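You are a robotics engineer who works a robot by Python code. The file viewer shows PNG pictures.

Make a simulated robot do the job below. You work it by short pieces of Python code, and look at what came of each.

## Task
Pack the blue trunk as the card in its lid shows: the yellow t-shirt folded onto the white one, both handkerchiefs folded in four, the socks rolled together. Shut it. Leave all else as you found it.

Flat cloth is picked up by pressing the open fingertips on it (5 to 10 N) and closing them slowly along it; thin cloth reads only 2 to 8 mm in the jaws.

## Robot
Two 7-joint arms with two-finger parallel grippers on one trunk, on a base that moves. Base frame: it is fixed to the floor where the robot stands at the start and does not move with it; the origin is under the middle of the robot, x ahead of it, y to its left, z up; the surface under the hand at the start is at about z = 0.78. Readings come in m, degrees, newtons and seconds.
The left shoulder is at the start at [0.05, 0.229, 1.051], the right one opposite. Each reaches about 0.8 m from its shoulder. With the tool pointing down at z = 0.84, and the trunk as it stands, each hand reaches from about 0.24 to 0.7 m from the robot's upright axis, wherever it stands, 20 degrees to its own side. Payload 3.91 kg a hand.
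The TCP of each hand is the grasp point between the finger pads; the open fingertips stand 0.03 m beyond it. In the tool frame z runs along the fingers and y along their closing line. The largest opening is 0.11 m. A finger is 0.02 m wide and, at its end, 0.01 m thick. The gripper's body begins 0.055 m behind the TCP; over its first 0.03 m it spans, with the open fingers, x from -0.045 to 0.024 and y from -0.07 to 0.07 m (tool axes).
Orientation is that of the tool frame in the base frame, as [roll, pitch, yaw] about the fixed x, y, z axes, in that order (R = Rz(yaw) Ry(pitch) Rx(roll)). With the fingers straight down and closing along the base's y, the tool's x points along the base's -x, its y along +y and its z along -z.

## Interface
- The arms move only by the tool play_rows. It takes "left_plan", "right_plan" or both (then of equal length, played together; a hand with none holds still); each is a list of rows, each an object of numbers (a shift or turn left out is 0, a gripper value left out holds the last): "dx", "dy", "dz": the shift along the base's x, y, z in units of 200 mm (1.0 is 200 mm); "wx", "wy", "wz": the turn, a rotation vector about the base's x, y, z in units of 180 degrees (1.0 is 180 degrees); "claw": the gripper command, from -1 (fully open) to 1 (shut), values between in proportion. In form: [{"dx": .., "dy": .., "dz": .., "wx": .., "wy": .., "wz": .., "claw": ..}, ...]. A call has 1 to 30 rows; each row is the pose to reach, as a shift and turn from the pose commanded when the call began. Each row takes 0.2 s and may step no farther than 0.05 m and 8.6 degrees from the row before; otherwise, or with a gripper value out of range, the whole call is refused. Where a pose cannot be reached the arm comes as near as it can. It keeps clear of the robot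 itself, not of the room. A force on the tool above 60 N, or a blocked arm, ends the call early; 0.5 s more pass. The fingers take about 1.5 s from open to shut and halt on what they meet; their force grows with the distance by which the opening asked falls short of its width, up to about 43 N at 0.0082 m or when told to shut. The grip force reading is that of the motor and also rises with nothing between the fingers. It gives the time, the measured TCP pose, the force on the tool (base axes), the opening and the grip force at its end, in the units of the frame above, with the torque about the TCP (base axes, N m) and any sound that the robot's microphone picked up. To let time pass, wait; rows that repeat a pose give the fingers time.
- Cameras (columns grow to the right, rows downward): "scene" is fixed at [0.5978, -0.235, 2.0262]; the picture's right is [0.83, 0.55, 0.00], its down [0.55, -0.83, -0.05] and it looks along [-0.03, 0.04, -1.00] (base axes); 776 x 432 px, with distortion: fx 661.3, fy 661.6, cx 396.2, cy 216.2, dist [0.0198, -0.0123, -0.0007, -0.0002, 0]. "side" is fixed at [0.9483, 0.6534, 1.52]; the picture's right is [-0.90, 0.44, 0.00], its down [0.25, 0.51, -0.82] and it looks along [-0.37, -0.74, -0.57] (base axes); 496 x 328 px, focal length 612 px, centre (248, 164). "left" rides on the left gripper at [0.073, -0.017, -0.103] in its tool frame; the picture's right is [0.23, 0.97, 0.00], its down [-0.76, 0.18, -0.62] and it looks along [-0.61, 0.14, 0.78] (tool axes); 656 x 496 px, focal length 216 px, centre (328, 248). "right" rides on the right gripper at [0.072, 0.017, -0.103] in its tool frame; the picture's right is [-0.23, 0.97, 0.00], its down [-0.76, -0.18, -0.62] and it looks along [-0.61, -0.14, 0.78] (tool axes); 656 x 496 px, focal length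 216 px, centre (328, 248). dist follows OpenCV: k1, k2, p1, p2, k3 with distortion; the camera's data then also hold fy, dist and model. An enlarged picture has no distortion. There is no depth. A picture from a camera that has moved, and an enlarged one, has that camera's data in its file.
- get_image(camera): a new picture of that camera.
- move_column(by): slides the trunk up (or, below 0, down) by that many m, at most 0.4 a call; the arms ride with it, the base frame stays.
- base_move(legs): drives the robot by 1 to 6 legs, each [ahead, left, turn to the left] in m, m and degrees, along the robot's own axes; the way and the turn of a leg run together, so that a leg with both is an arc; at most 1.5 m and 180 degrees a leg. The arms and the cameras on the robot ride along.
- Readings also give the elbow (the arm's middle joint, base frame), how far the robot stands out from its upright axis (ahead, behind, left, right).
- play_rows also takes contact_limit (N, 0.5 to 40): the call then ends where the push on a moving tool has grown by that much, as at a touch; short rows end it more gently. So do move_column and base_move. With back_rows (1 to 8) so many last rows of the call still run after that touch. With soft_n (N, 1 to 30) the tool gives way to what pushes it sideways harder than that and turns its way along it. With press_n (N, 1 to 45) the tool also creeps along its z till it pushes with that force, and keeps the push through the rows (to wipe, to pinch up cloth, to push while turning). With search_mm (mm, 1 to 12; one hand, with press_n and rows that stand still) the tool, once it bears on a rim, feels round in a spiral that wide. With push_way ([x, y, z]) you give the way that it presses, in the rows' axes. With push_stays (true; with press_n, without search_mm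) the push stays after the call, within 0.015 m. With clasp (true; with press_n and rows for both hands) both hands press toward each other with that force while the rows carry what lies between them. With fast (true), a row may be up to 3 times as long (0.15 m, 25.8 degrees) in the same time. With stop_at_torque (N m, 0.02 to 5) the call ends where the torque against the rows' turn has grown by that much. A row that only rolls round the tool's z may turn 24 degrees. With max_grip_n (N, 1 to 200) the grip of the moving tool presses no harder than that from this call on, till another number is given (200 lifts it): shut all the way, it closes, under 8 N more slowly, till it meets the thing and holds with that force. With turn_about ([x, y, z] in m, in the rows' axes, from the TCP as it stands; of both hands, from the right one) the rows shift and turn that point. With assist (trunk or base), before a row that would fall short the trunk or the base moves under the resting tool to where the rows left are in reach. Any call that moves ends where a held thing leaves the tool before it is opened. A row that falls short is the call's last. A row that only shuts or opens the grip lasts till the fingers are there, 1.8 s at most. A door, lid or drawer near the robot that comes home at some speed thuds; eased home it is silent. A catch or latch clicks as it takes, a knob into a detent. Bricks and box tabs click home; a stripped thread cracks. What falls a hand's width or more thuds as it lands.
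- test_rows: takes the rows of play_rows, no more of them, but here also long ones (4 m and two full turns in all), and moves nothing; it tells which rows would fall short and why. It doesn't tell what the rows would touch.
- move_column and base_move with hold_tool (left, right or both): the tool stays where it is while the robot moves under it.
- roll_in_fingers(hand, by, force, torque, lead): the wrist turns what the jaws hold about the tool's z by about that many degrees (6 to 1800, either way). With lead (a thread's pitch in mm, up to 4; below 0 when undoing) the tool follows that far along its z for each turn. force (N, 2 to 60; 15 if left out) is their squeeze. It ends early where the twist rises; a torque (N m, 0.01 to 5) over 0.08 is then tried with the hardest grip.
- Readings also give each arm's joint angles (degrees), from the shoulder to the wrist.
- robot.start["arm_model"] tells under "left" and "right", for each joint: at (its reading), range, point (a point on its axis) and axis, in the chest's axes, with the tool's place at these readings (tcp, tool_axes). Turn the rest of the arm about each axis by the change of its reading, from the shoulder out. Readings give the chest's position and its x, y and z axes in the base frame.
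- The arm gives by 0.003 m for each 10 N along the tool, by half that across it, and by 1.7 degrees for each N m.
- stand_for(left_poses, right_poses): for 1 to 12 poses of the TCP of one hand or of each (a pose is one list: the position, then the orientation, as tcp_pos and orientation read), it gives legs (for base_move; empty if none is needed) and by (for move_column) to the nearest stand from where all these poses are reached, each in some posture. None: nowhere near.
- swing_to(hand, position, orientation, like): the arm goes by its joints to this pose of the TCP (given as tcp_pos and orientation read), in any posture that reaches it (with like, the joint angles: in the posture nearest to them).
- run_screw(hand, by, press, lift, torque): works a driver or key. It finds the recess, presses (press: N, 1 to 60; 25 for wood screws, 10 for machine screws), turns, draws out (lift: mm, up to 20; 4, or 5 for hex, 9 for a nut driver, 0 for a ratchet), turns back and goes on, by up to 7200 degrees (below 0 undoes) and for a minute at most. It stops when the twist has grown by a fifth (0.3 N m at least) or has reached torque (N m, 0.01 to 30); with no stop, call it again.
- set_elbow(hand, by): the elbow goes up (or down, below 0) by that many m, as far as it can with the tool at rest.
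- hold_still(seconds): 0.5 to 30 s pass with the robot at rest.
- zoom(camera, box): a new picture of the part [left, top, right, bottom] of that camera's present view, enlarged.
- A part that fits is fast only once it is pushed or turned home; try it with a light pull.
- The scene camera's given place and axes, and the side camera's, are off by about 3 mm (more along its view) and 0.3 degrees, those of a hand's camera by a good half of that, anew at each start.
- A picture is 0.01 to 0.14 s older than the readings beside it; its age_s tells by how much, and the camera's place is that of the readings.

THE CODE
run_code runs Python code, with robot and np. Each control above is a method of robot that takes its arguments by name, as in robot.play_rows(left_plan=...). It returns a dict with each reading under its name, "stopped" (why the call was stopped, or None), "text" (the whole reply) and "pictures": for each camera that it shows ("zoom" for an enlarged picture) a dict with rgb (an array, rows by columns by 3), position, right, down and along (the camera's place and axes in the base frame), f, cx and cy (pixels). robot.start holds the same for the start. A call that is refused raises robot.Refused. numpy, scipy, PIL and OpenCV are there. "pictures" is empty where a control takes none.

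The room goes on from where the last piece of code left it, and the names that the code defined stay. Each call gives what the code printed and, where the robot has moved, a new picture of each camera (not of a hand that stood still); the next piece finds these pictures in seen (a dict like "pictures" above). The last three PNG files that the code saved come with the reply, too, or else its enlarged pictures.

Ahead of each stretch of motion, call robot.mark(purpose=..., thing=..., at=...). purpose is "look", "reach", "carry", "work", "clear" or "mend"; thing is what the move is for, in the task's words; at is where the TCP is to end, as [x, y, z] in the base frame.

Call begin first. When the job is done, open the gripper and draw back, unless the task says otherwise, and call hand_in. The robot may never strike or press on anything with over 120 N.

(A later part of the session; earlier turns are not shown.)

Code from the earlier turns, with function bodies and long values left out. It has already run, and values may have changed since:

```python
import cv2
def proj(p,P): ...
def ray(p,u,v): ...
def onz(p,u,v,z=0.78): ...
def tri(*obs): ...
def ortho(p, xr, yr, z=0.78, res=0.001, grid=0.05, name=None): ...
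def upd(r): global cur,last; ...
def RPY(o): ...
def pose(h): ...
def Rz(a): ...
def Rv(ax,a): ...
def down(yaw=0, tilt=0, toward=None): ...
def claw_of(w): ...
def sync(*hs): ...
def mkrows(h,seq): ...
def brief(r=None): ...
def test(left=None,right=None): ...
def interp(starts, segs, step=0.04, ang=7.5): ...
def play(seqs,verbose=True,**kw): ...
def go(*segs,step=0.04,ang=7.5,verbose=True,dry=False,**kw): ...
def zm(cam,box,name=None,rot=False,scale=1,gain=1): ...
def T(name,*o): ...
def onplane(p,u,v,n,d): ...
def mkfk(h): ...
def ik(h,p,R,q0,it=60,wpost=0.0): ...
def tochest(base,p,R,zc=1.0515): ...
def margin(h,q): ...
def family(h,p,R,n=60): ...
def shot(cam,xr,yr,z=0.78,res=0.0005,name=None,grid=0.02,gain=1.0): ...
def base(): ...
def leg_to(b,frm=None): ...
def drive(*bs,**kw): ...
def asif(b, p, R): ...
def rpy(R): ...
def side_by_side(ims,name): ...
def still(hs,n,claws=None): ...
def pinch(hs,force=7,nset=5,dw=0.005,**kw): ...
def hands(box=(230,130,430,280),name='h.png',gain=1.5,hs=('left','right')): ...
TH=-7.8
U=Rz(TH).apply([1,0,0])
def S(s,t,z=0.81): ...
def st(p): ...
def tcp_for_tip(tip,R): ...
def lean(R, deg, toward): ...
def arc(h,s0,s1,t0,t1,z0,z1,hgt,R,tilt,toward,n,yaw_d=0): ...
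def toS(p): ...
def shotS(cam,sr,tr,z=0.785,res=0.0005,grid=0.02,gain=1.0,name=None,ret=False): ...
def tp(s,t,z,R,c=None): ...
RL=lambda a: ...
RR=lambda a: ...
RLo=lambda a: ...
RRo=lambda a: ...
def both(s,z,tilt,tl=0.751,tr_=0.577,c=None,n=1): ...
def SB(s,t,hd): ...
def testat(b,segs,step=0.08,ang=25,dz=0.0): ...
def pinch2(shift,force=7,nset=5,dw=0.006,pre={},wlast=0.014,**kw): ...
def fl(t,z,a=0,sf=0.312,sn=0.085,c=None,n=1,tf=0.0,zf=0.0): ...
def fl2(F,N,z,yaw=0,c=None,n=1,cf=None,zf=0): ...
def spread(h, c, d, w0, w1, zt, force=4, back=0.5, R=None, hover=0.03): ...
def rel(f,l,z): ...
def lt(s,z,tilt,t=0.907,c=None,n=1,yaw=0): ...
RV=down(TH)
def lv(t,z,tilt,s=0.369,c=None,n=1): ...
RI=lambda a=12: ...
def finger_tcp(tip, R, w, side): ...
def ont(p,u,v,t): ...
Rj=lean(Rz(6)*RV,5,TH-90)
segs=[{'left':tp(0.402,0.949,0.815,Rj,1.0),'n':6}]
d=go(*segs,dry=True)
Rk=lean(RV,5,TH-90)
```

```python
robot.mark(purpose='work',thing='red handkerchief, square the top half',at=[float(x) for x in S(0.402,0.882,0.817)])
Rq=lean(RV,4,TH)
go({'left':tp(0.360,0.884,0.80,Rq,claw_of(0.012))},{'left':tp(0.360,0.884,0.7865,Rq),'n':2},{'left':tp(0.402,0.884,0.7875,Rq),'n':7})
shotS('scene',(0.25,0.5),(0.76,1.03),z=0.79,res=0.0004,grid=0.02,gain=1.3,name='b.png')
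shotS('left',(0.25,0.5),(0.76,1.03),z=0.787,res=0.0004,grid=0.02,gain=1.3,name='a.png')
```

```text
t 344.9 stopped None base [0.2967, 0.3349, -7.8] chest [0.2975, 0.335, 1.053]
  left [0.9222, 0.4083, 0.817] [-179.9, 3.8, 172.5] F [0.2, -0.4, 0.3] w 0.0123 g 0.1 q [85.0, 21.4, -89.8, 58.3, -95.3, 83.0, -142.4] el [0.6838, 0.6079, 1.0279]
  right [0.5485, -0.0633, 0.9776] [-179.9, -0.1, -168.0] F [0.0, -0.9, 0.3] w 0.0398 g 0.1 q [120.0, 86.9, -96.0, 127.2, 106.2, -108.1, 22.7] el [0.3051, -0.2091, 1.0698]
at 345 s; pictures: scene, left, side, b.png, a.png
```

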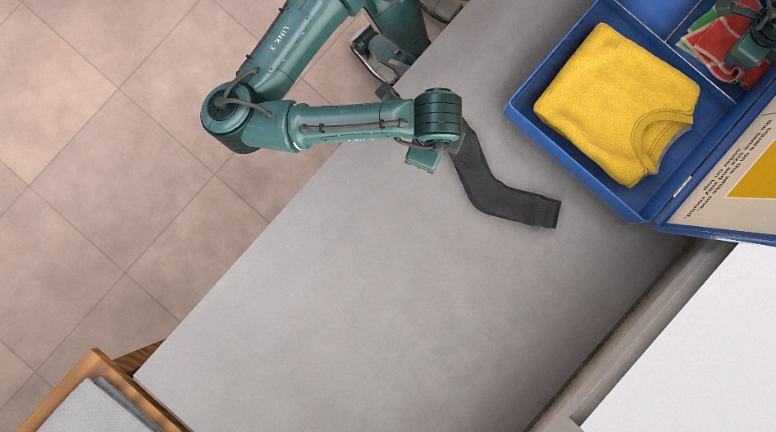

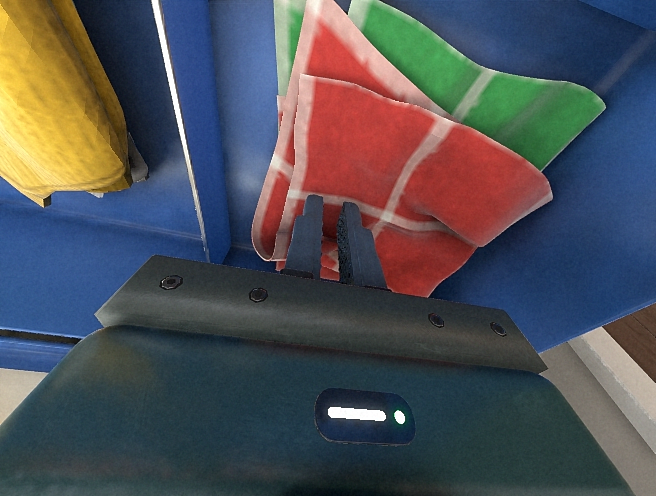

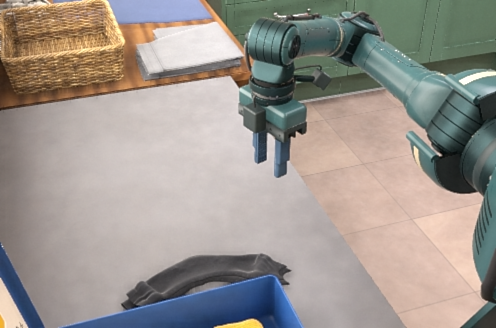

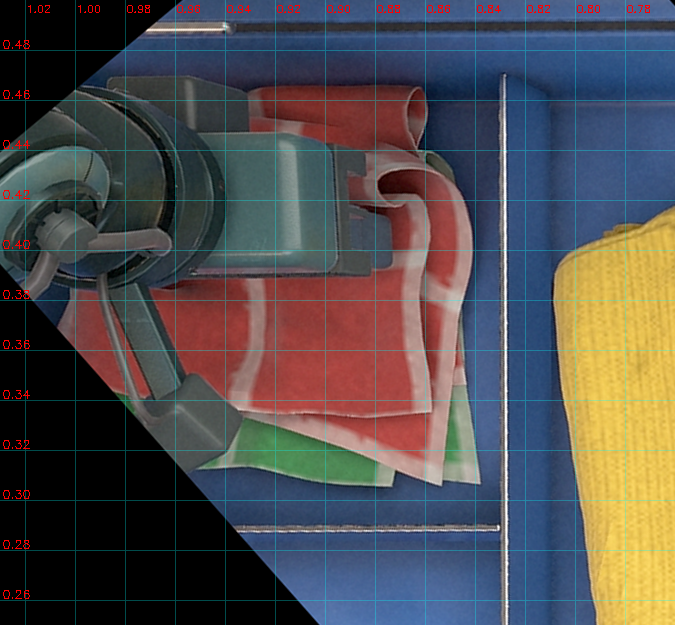

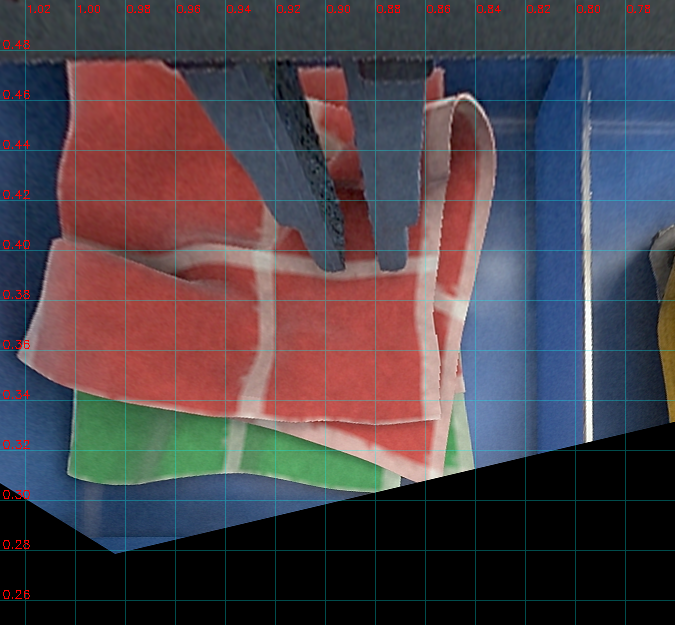

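```python
robot.mark(purpose='mend',thing='red handkerchief, top half',at=[float(x) for x in S(0.395,0.865,0.87)])
RL=lambda a: lean(down(TH+90),a,TH)
segs=[{'left':tp(0.375,0.884,0.7865,Rq),'n':4},{'left':tp(0.372,0.882,0.83,Rq),'n':2},
      {'left':tp(0.385,0.868,0.85,RL(32),claw_of(0.045))}]
d=go(*segs,dry=True);print(d)
print(go(*segs,{'left':tp(0.415,0.865,0.797,RL(32))},{'left':tp(0.445,0.868,0.802,RL(32))},dry=True))
if 'every row' in d[1]:
    go(*segs)
    shotS('scene',(0.25,0.5),(0.76,1.03),z=0.79,res=0.0004,grid=0.02,gain=1.3,name='b.png')
    pl=zm('left',(150,20,500,290),'a.png',scale=1.4,gain=1.3)
```

```text
(19, 'every row is in reach')
(22, 'every row is in reach')
t 349.1 stopped None base [0.2967, 0.3349, -7.8] chest [0.2975, 0.335, 1.053]
  left [0.8898, 0.3968, 0.8751] [-148.3, 0.0, -97.6] F [0.3, -0.1, 0.2] w 0.0448 g 0.0 q [83.3, 35.6, -84.0, 96.3, -123.1, 77.4, -26.9] el [0.6612, 0.681, 1.025]
  right [0.5485, -0.0633, 0.9775] [-179.9, -0.1, -168.0] F [0.0, -1.1, 0.4] w 0.0398 g 0.1 q [120.0, 86.9, -96.0, 127.2, 106.2, -108.1, 22.7] el [0.3051, -0.2091, 1.0698]
at 349 s; pictures: scene, left, side, b.png, a.png
```

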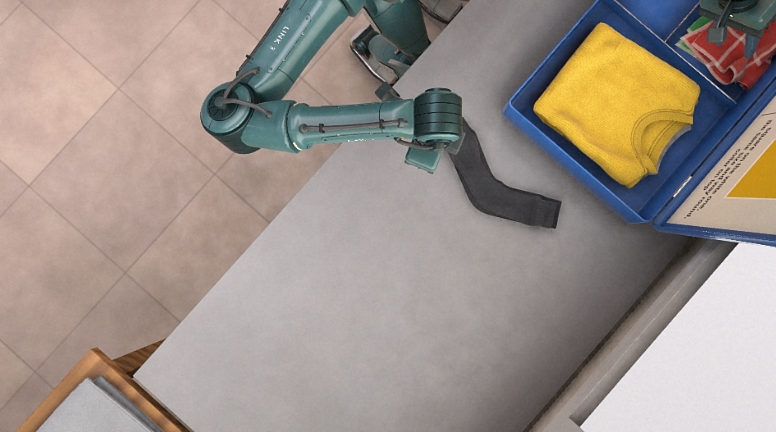

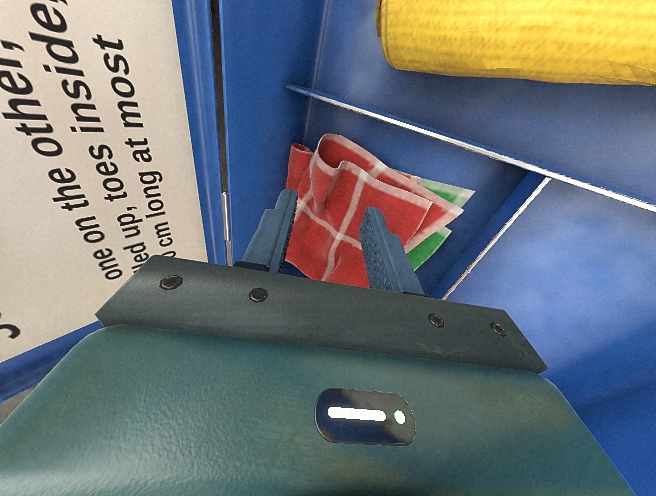

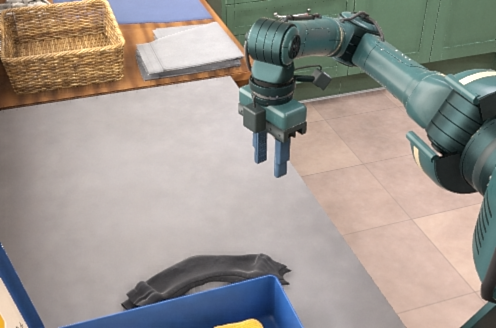

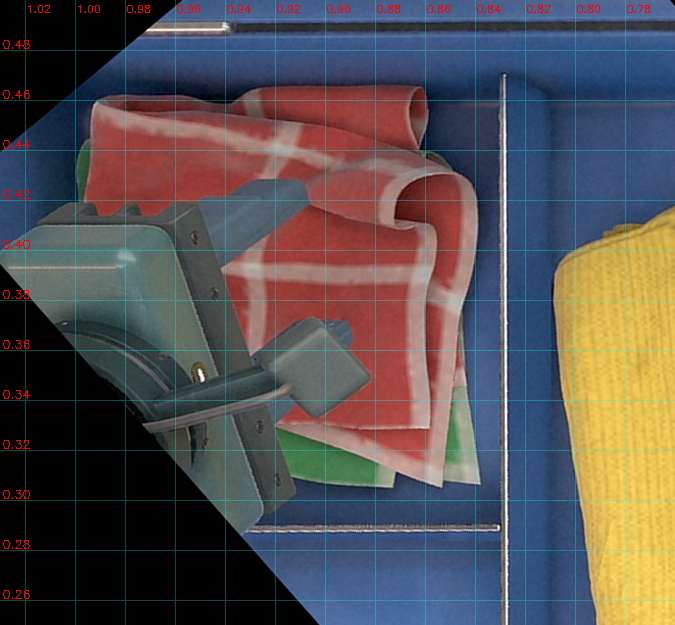

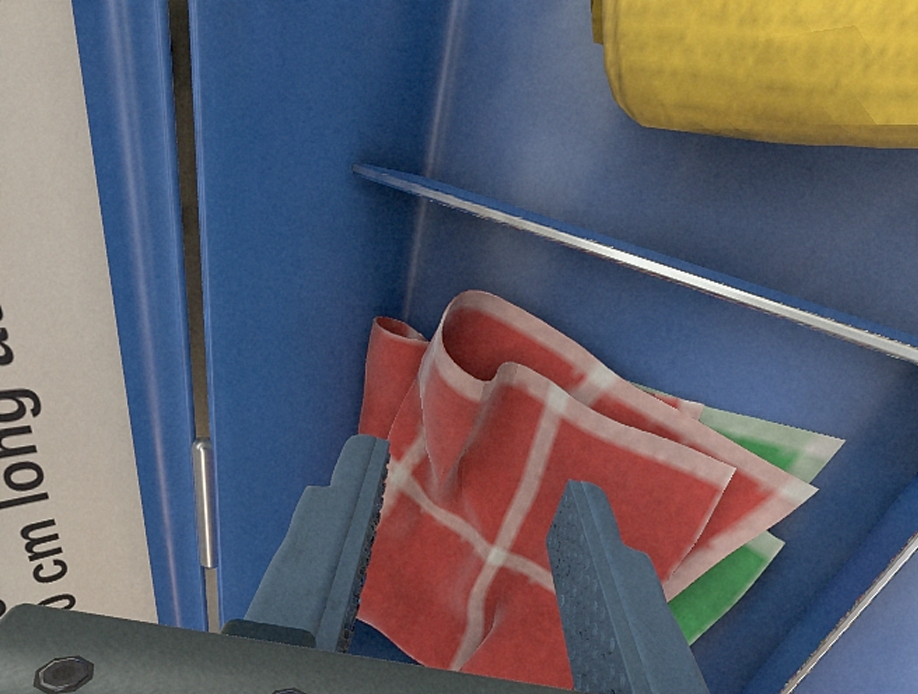

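```python
psc=robot.get_image(camera='scene')['pictures']['scene']
def tri_s(stz,pl,uv,dt=-0.004):
    # scene ortho point (s,t,z plane) + pixel in a hand picture -> S coordinates
    c=toS(psc)['position']+np.array([0,dt,0]);d1=np.array([stz[0],stz[1]+dt,stz[2]])-c;d1/=np.linalg.norm(d1)
    q=toS(pl);d2=ray(q,*uv);d2=d2/np.linalg.norm(d2)
    A=np.zeros((3,3));b=np.zeros(3)
    for o,d in((c,d1),(q['position'],d2)):
        M=np.eye(3)-np.outer(d,d);A+=M;b+=M@o
    X=np.linalg.solve(A,b);return X,np.linalg.norm(np.cross(X-c,d1))
for nm,a,uv in [('A',(0.381,0.8455),(601,368)),('B',(0.4305,0.850),(463,292)),('B2',(0.418,0.840),(500,296)),('C',(0.418,0.877),(432,365)),('D',(0.409,0.860),(508,363)),('L1c',(0.329,0.858),(736,467)),('L2c',(0.306,0.853),(818,489)),('L3c',(0.346,0.843),(699,403)),('G2',(0.306,0.838),(845,440)),('L1st',(0.391,0.857),(556,388)),('low',(0.465,0.866),(376,318))]:
    print(nm,tri_s((a[0],a[1],0.79),pl,(uv[0]/1.4,uv[1]/1.4)))
zm('scene',(690,30,776,100),'b.png',gain=1.4)
```

```text
A (array([0.3797, 0.8397, 0.7927]), np.float64(0.0009225878308733345))
B (array([0.4238, 0.8318, 0.812 ]), np.float64(0.0029131490851523243))
B2 (array([0.4152, 0.8296, 0.8011]), np.float64(0.0007549908407403037))
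C (array([0.406 , 0.841 , 0.8476]), np.float64(0.000567792069851112))
D (array([0.4048, 0.846 , 0.8064]), np.float64(0.0014080159630945528))
L1c (array([0.3286, 0.8495, 0.7976]), np.float64(0.0007546313142854968))
L2c (array([0.3063, 0.8483, 0.7904]), np.float64(0.0006168667430499263))
L3c (array([0.3467, 0.8387, 0.7904]), np.float64(0.000770033511097528))
G2 (array([0.3071, 0.8346, 0.7873]), np.float64(0.0010980183773230529))
L1st (array([0.3896, 0.8493, 0.7967]), np.float64(0.0002753639773445801))
low (array([0.4608, 0.8525, 0.8024]), np.float64(0.00271993610183415))
at 349 s; pictures: b.png
```

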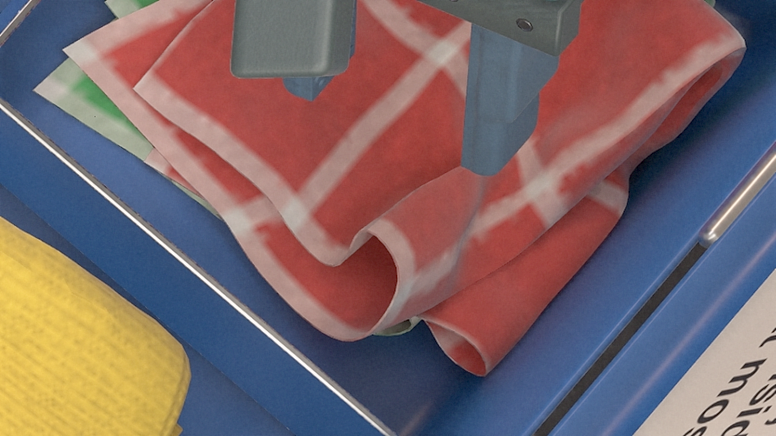

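```python
Rm=lean(down(TH+90),35,TH+90);ax=Rm.apply([0,0,1])
wm=0.05
tipc=S(0.4145-wm/2-0.005,0.846,0.812)
def mp(back,c=None,ds=0): return {'left':(tcp_for_tip(tipc-ax*back+U*ds,Rm),Rm,c)}
segs=[mp(0.065,claw_of(wm)),dict(mp(0.03),n=2)]
d=go(*segs,mp(0),dry=True);print(d)
if 'every row' in d[1]:
    robot.mark(purpose='mend',thing='red handkerchief, top half',at=[float(x) for x in mp(0)['left'][0]])
    go(*segs)
    pl=zm('left',(200,90,420,260),'a.png',scale=1.4,gain=1.3)
    p=robot.get_image(camera='left')['pictures']['left']
    im=cv2.imread('a.png')
    for b in (0.03,0):
        for dx in(-0.01,0.01):
            for dy in(-0.005,0.005):
                X=S(0.4145,0.846,0.812)-ax*b+Rm.apply([dx,dy,0]);u,v=proj(pl,X)*1.4;cv2.circle(im,(int(u),int(v)),3,(0,255,255) if b else (255,255,0),-1)
    cv2.imwrite('a.png',im)
    zm('scene',(690,30,776,100),'b.png',gain=1.4)
```

```text
(10, 'every row is in reach')
t 351.4 stopped None base [0.2967, 0.3349, -7.8] chest [0.2975, 0.3352, 1.053]
  left [0.8966, 0.3389, 0.861] [-180.0, 35.0, -97.9] F [0.5, -0.3, 0.3] w 0.051 g 0.1 q [88.0, -10.2, -96.6, 29.8, -113.0, 107.4, -53.1] el [0.6672, 0.4389, 1.0401]
  right [0.5485, -0.0632, 0.9777] [-179.9, -0.1, -168.0] F [0.0, -0.6, 0.3] w 0.0398 g 0.1 q [120.0, 87.0, -96.0, 127.2, 106.2, -108.1, 22.7] el [0.3051, -0.2091, 1.0698]
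at 351 s; pictures: scene, left, side, a.png, b.png
```

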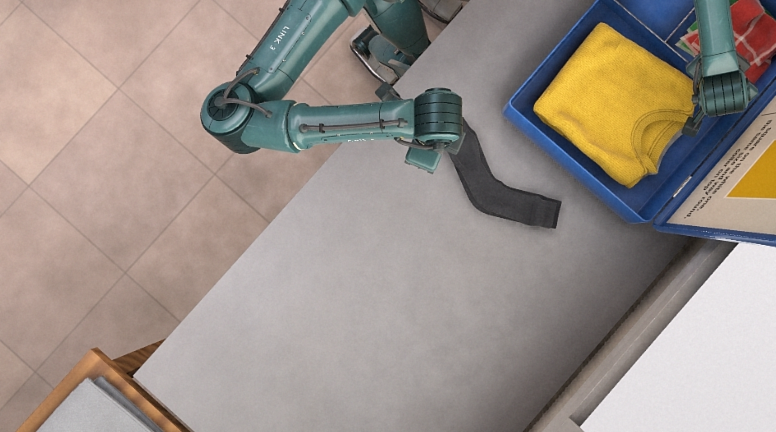

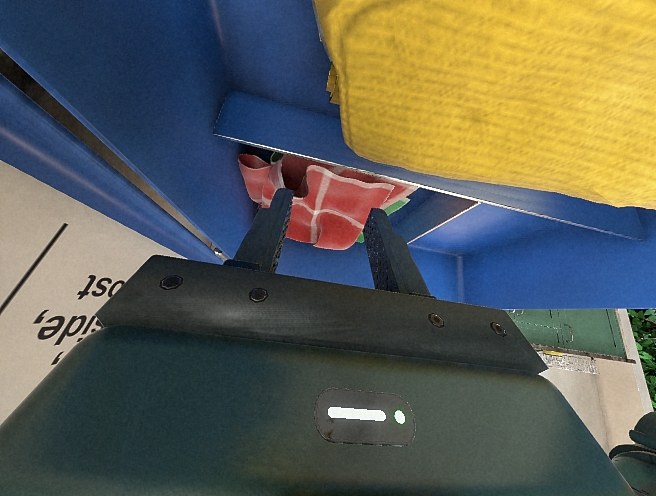

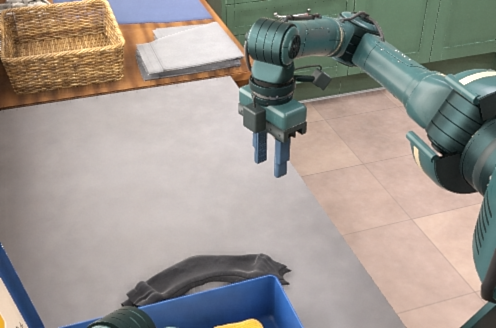

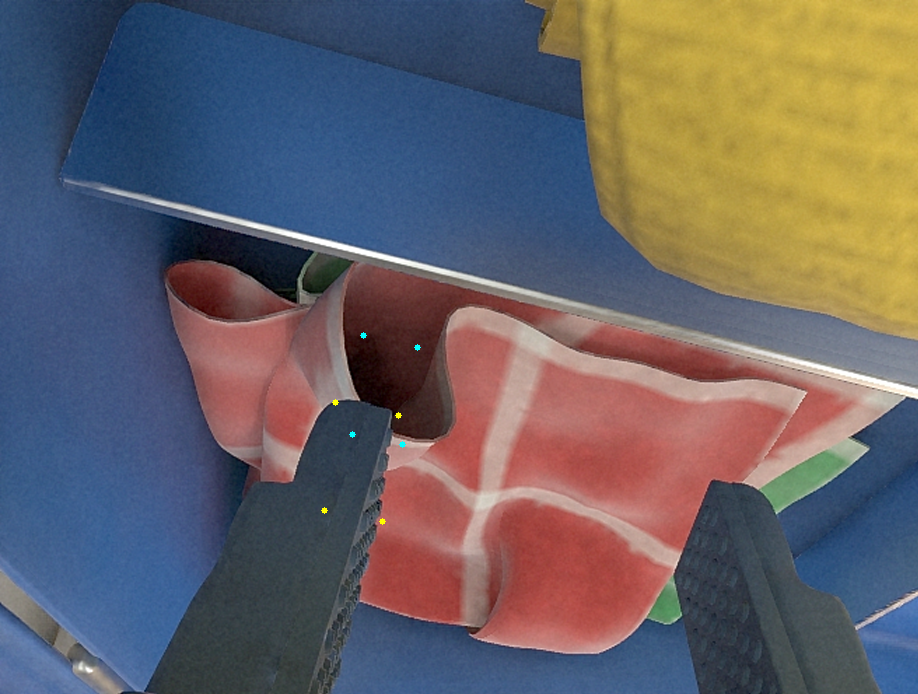

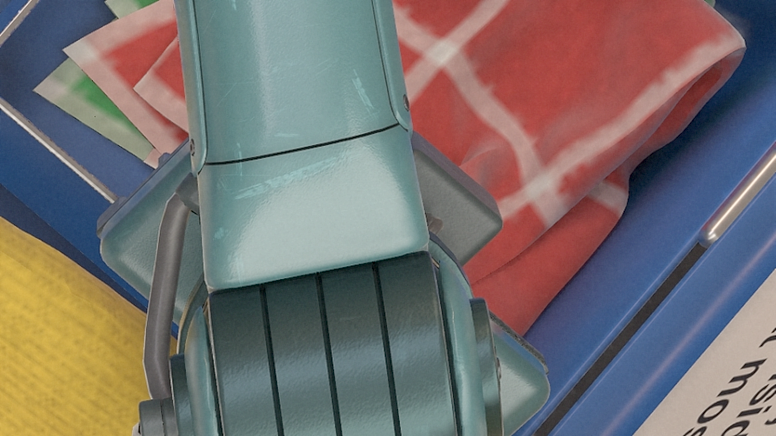

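```python
for nm,a,uv in [('B',(0.4305,0.850),(345,290)),('B3',(0.430,0.862),(345,360)),('C',(0.418,0.877),(410,440)),('C2',(0.412,0.872),(447,430)),('D',(0.409,0.860),(455,312)),('L1c',(0.329,0.858),(806,393)),('L1st',(0.391,0.857),(535,325)),('low',(0.465,0.866),(168,272))]:
    print(nm,tri_s((a[0],a[1],0.79),pl,(uv[0]/1.4,uv[1]/1.4)))
print(toS(pl)['position'])
```

```text
B (array([0.4276, 0.844 , 0.7935]), np.float64(0.0021193816331348666))
B3 (array([0.4251, 0.8499, 0.8048]), np.float64(0.0017025470053111701))
C (array([0.4107, 0.8591, 0.8144]), np.float64(0.0023228891525412273))
C2 (array([0.4043, 0.8543, 0.8135]), np.float64(0.0030538277750595047))
D (array([0.4072, 0.8587, 0.7827]), np.float64(0.003255374937725618))
L1c (array([0.3274, 0.853 , 0.7877]), np.float64(0.0026429738942856914))
L1st (array([0.3894, 0.8544, 0.7847]), np.float64(0.0027410448302388796))
low (array([0.4664, 0.8663, 0.7822]), np.float64(0.00047750811549013126))
[0.402  0.693  0.9039]
at 351 s; pictures: none, as the robot has not moved
```

```python
sc=0.4145-wm/2-0.005
go({'left':tp(sc,0.838,0.812,Rm)},{'left':tp(sc,0.846,0.799,Rm),'n':2},{'left':tp(sc,0.860,0.7975,Rm),'n':3},verbose=False)
zm('left',(200,90,420,260),'c.png',scale=1.2,gain=1.4)
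go({'left':tp(sc,0.862,0.7975,Rm,claw_of(0.108)),'n':8},{'left':tp(sc,0.862,0.7975,Rm),'n':1})
pl=zm('left',(180,90,460,280),'a.png',scale=1.4,gain=1.4)
shotS('scene',(0.25,0.5),(0.76,1.03),z=0.79,res=0.0004,grid=0.02,gain=1.3,name='b.png')
```

```text
t 361.4 stopped None base [0.2967, 0.3349, -7.8] chest [0.2975, 0.335, 1.053]
  left [0.9013, 0.3711, 0.822] [-179.9, 35.0, -97.8] F [0.1, -0.4, 0.1] w 0.1078 g 0.0 q [84.8, -3.4, -97.9, 37.8, -113.6, 104.4, -50.0] el [0.6771, 0.475, 1.0222]
  right [0.5485, -0.0633, 0.9776] [-179.9, -0.1, -168.0] F [-0.1, -0.8, 0.4] w 0.0398 g 0.1 q [120.0, 87.0, -96.0, 127.2, 106.2, -108.1, 22.7] el [0.3051, -0.2091, 1.0698]
at 361 s; pictures: scene, left, side, c.png, a.png, b.png
```

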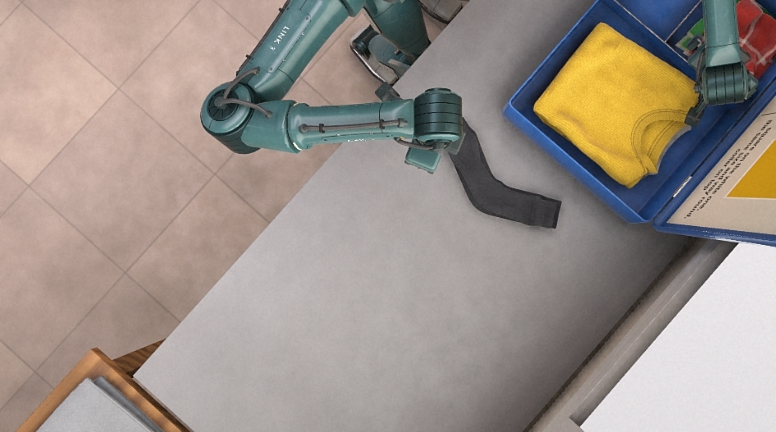

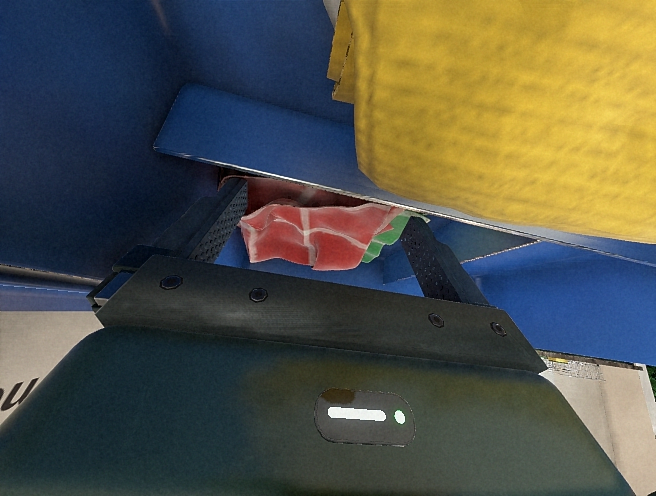

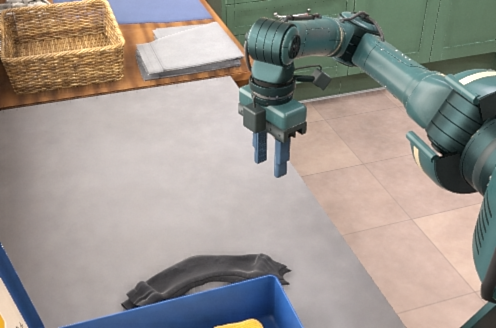

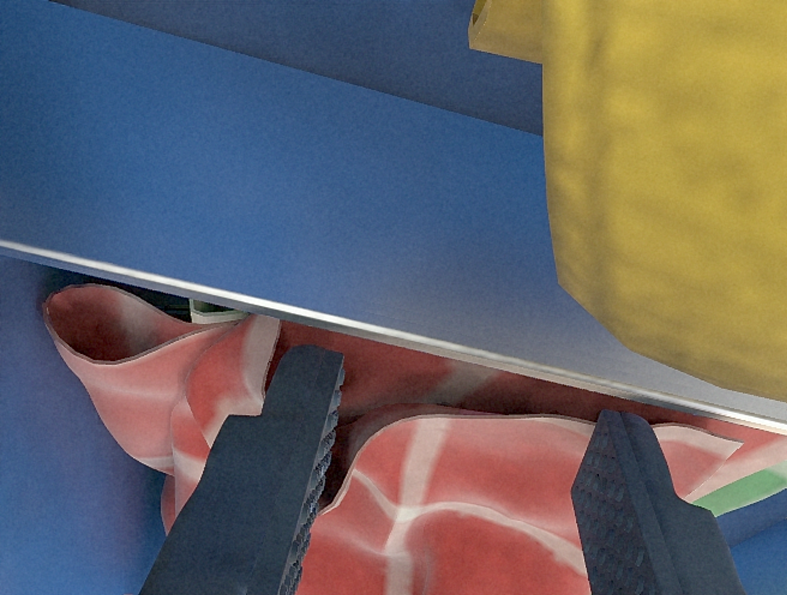

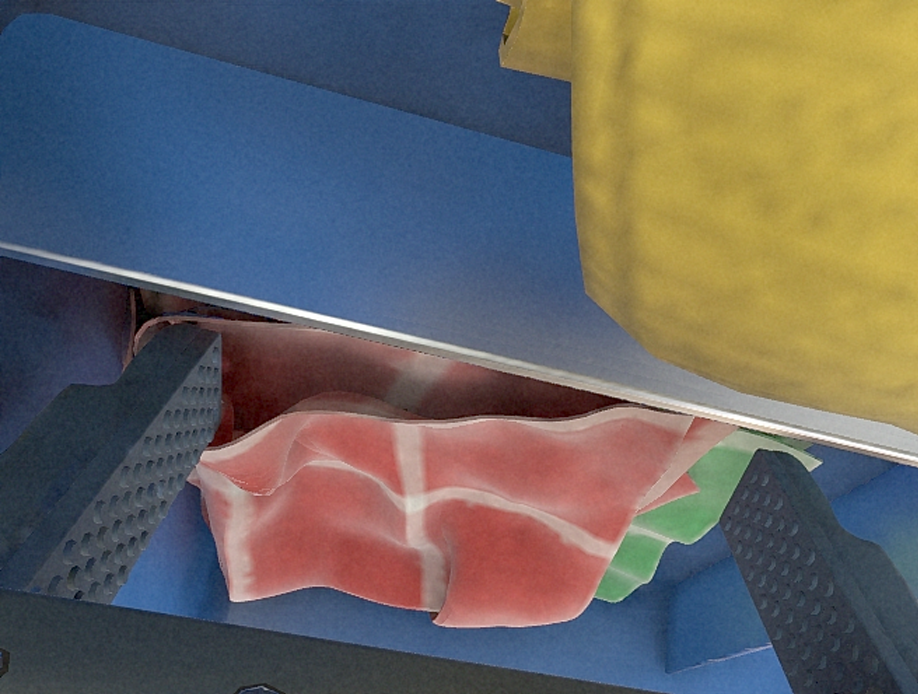

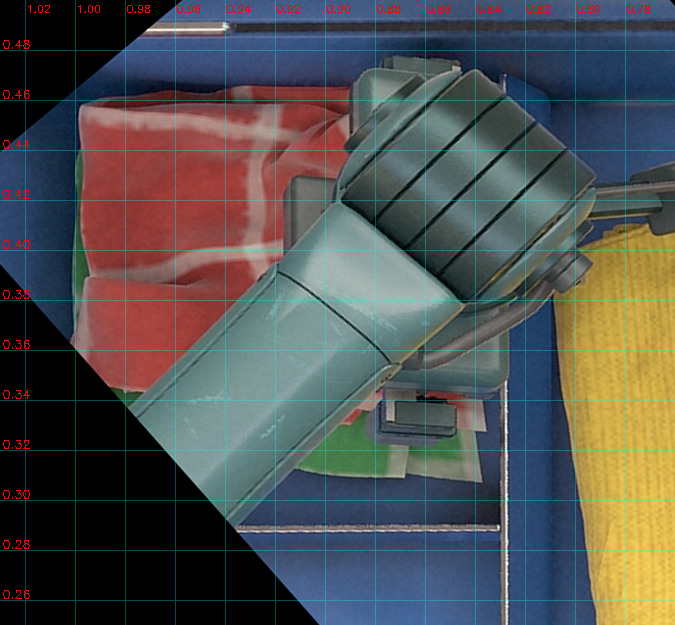

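```python
robot.mark(purpose='clear',thing='red handkerchief',at=[float(x) for x in S(0.30,0.66,0.98)])
segs=[{'left':tp(sc,0.852,0.799,Rm,claw_of(0.100)),'n':2},{'left':tp(sc,0.834,0.808,Rm),'n':3},{'left':tp(sc-0.004,0.812,0.845,Rm),'n':2},
      {'left':tp(0.29,0.66,0.95,down(TH+90),claw_of(0.05))}]
d=go(*segs,dry=True);print(d)
go(*segs)
shotS('scene',(0.25,0.5),(0.76,1.03),z=0.79,res=0.0004,grid=0.02,gain=1.3,name='b.png')
shotS('left',(0.25,0.5),(0.76,1.03),z=0.788,res=0.0004,grid=0.02,gain=1.3,name='a.png')
```

```text
(12, 'every row is in reach')
t 364.3 stopped None base [0.2967, 0.3349, -7.8] chest [0.2976, 0.3349, 1.0535]
  left [0.782, 0.2008, 0.9799] [-180.0, 0.3, -97.9] F [0.2, -0.4, 0.1] w 0.0501 g 0.0 q [99.4, -3.8, -81.1, 59.4, -86.2, 102.1, -25.6] el [0.6739, 0.473, 1.1069]
  right [0.5485, -0.0634, 0.9774] [-179.9, -0.1, -168.0] F [-0.1, -0.8, 0.1] w 0.0398 g 0.1 q [120.0, 87.0, -96.0, 127.2, 106.1, -108.0, 22.7] el [0.3051, -0.2091, 1.0698]
at 364 s; pictures: scene, left, side, b.png, a.png
```

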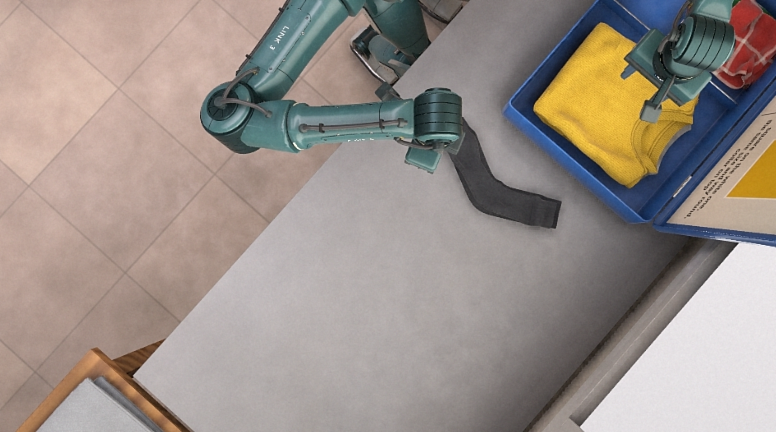

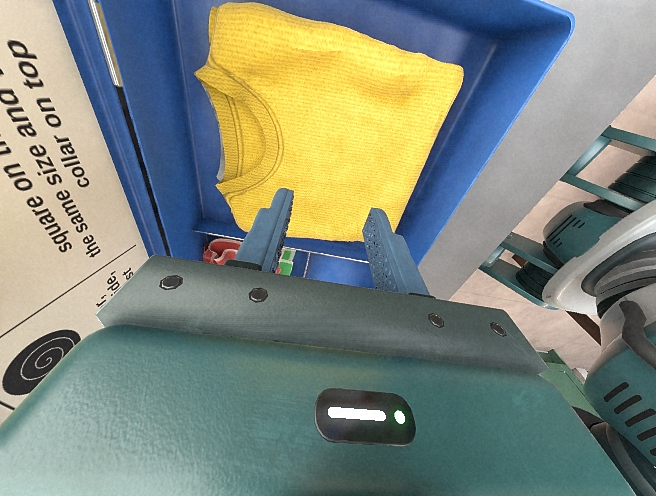

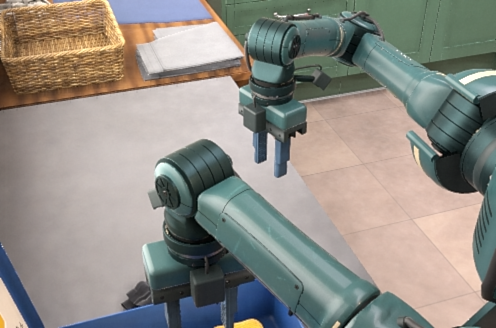

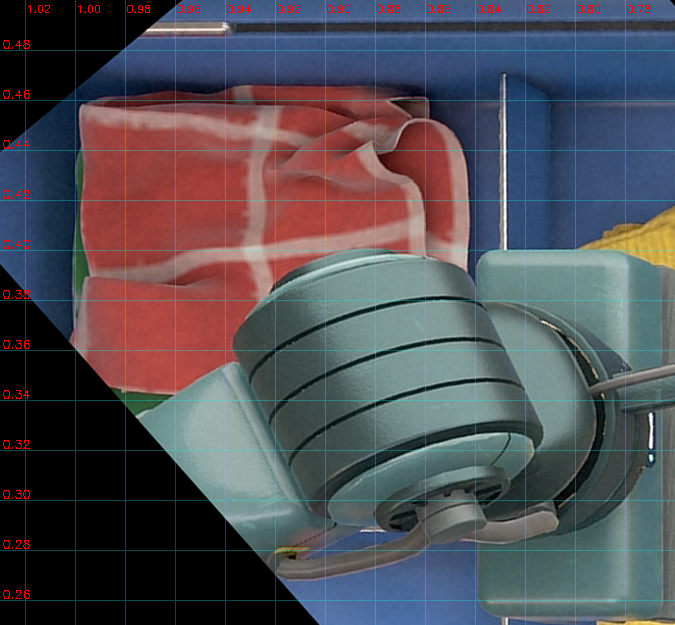

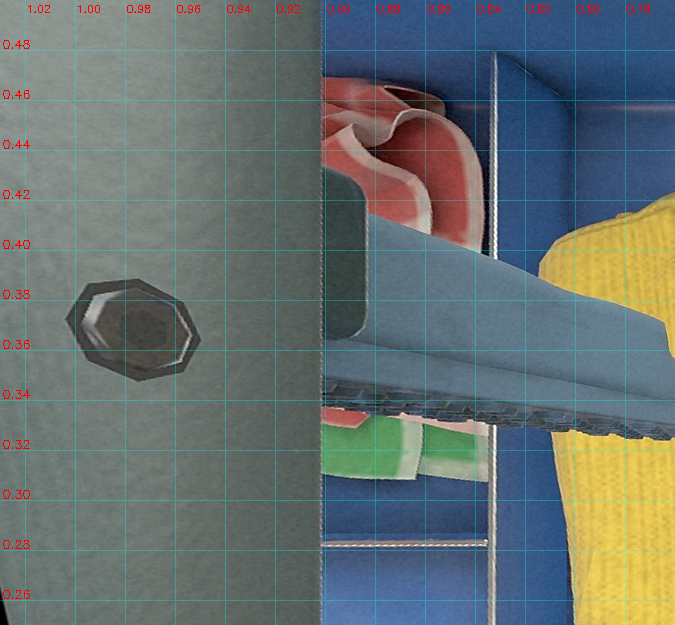

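```python
shotS('scene',(0.04,0.40),(0.30,0.56),z=0.782,res=0.0004,grid=0.02,gain=2.0,name='a.png')
shotS('right',(0.04,0.40),(0.30,0.56),z=0.786,res=0.0004,grid=0.02,gain=1.6,name='b.png')
zm('right',(300,130,430,240),'c.png',gain=1.5,scale=1.3)
```

```text
at 364 s; pictures: a.png, b.png, c.png
```

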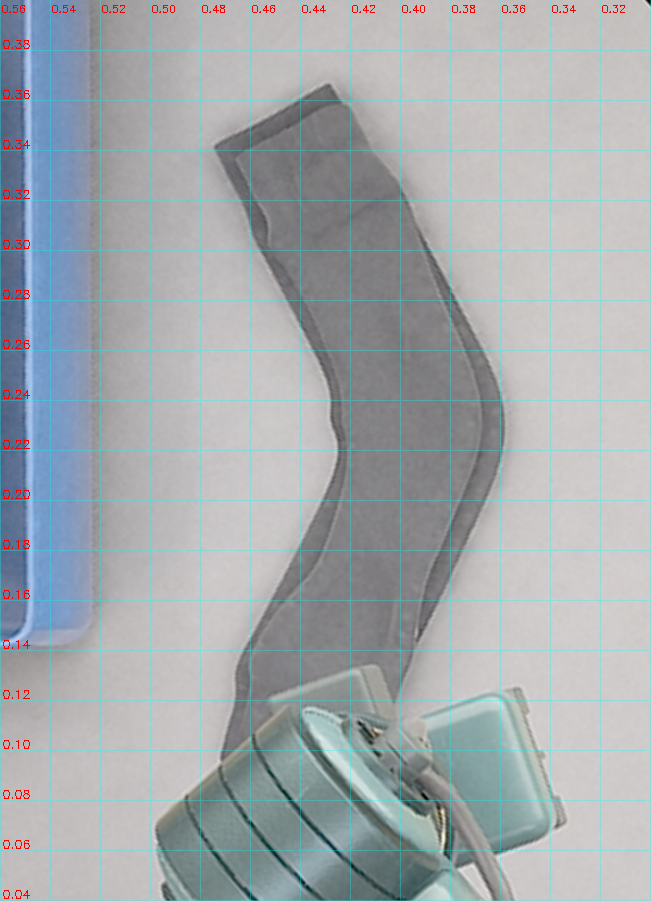

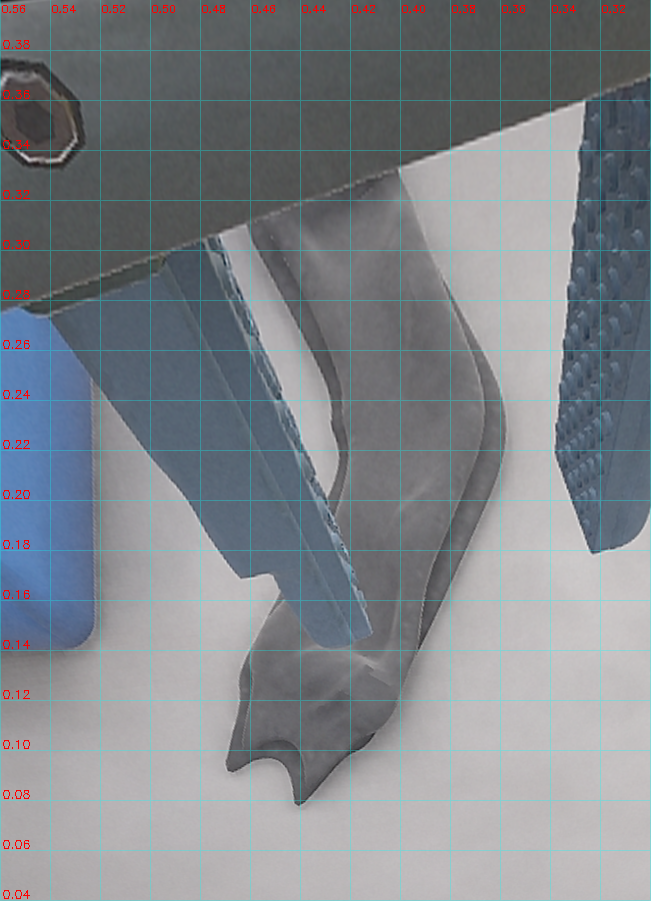

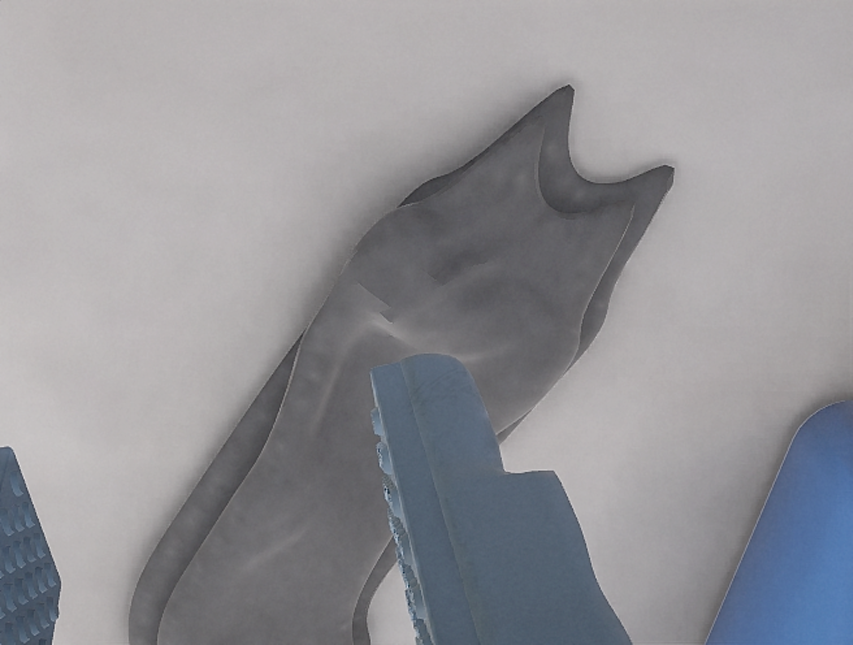

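```python
print([(j['range']) for j in robot.start['arm_model']['right']['joints']] if 'joints' in robot.start['arm_model']['right'] else robot.start['arm_model']['right'])
def RS(dirn,tilt=0): # jaws along the rolling way dirn (S azimuth), camera on the -v side; the body leans forward by tilt
    return lean(down(TH+dirn-90),tilt,TH+dirn+180)
sync()
R1=down(TH+66)
segs=[{'right':tp(0.132,0.433,0.785,R1)},{'right':tp(0.15,0.40,1.03,down(TH+90))},{'right':tp(0.346,0.373,0.81,RS(204))},{'right':tp(0.25,0.33,0.80,RS(204,50))},
      {'right':tp(0.29,0.348,0.785,RS(204,-20))},{'right':tp(0.195,0.355,0.805,RS(160,50))},{'right':tp(0.235,0.337,0.785,RS(160,-20))},{'right':tp(0.13,0.385,0.805,RS(155,50))}]
for k in range(1,len(segs)+1): print(k,go(*segs[:k],dry=True,step=0.08,ang=20))
```

```text
{'at': [-11.72, 118.34, 17.68, 123.12, 116.25, -78.67, 37.55], 'range': [[-66.0, 170.0], [-23.0, 147.0], [-147.0, 147.0], [2.0, 144.0], [-164.0, 164.0], [-115.0, 115.0], [-172.0, 172.0]], 'point': [[0.05, -0.1646, 0.0], [0.05, -0.229, 0.0], [0.059, -0.3109, 0.0432], [0.0996, -0.499, 0.1455], [0.1864, -0.4544, 0.1351], [0.3443, -0.3316, 0.0949], [0.344, -0.3313, 0.0399]], 'axis': [[0.0, -1.0, 0.0], [-0.9792, 0.0, 0.2031], [0.0964, -0.8801, 0.4648], [-0.1271, 0.4523, 0.8828], [0.7741, 0.6017, -0.1968], [0.6124, -0.7905, -0.008], [-0.0051, 0.0061, -1.0]], 'slides': [False, False, False, False, False, False, False], 'tcp': [0.3433, -0.3305, -0.0951], 'tool_axes': [[-1.0, -0.0038, 0.0051], [-0.0037, 1.0, 0.0061], [-0.0051, 0.0061, -1.0]]}
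1 (3, 'every row is in reach')
2 (7, 'every row is in reach')
3 (11, 'every row is in reach')
4 (14, 'every row is in reach')
5 (18, 'every row is in reach')
6 (23, 'every row is in reach')
7 (27, 'every row is in reach')
8 (31, 'right hand would fall short: row 30 (row 30: joint 4 at its end (1 is at the shoulder); short by 0.035 m and 16.0 degrees; the last pose is in reach with the trunk moved by 0.1 m; with assist the robot looks for a place from which the rows are in reach)')
at 364 s; pictures: scene, side
```

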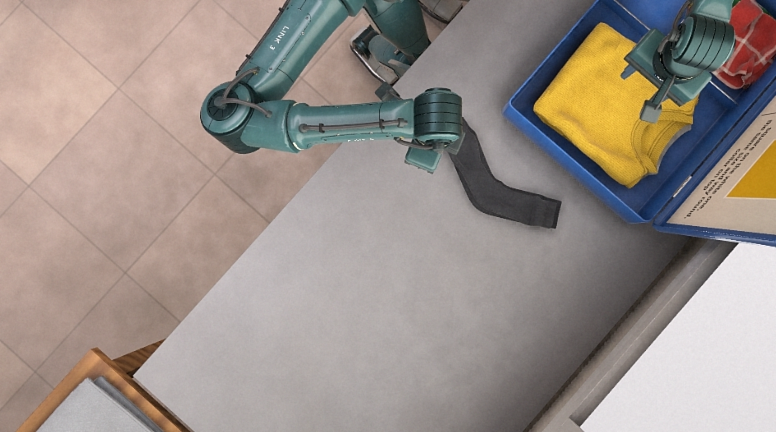

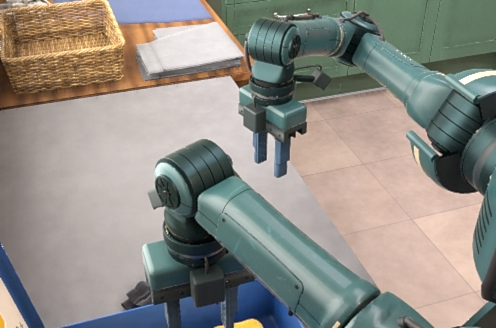

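```python
segs=[{'right':tp(0.128,0.428,0.85,R1,claw_of(0.046)),'left':tp(0.24,0.88,0.95,down(TH+20),claw_of(0.04))},{'right':tp(0.132,0.432,0.815,R1),'left':tp(0.225,0.91,0.95,down(TH+5)),'n':2}]
d=go(*segs,dry=True);print(d)
robot.mark(purpose='reach',thing='socks, toes',at=[float(x) for x in S(0.132,0.432,0.815)])
go(*segs)
shotS('scene',(0.25,0.5),(0.76,1.03),z=0.79,res=0.0004,grid=0.02,gain=1.3,name='b.png')
shotS('left',(0.25,0.5),(0.76,1.03),z=0.788,res=0.0004,grid=0.02,gain=1.3,name='a.png')
shotS('right',(0.06,0.22),(0.36,0.50),z=0.787,res=0.0002,grid=0.01,gain=1.7,name='c.png')
```

```text
(12, 'every row is in reach')
t 367.2 stopped None base [0.2967, 0.3349, -7.8] chest [0.2976, 0.3353, 1.0522]
  left [0.7519, 0.459, 0.9798] [-179.7, -0.3, 177.2] F [0.1, -0.6, 0.3] w 0.0412 g 0.1 q [97.9, 44.6, -78.4, 104.9, -79.5, 104.9, -112.6] el [0.636, 0.7247, 1.089]
  right [0.5951, -0.0027, 0.8449] [179.7, 0.0, -121.7] F [0.0, -0.8, -0.1] w 0.0459 g 0.1 q [104.1, 74.3, -109.3, 128.8, 89.6, -83.3, -12.5] el [0.374, -0.2031, 1.071]
at 367 s; pictures: scene, right, left, side, b.png, a.png, c.png
```

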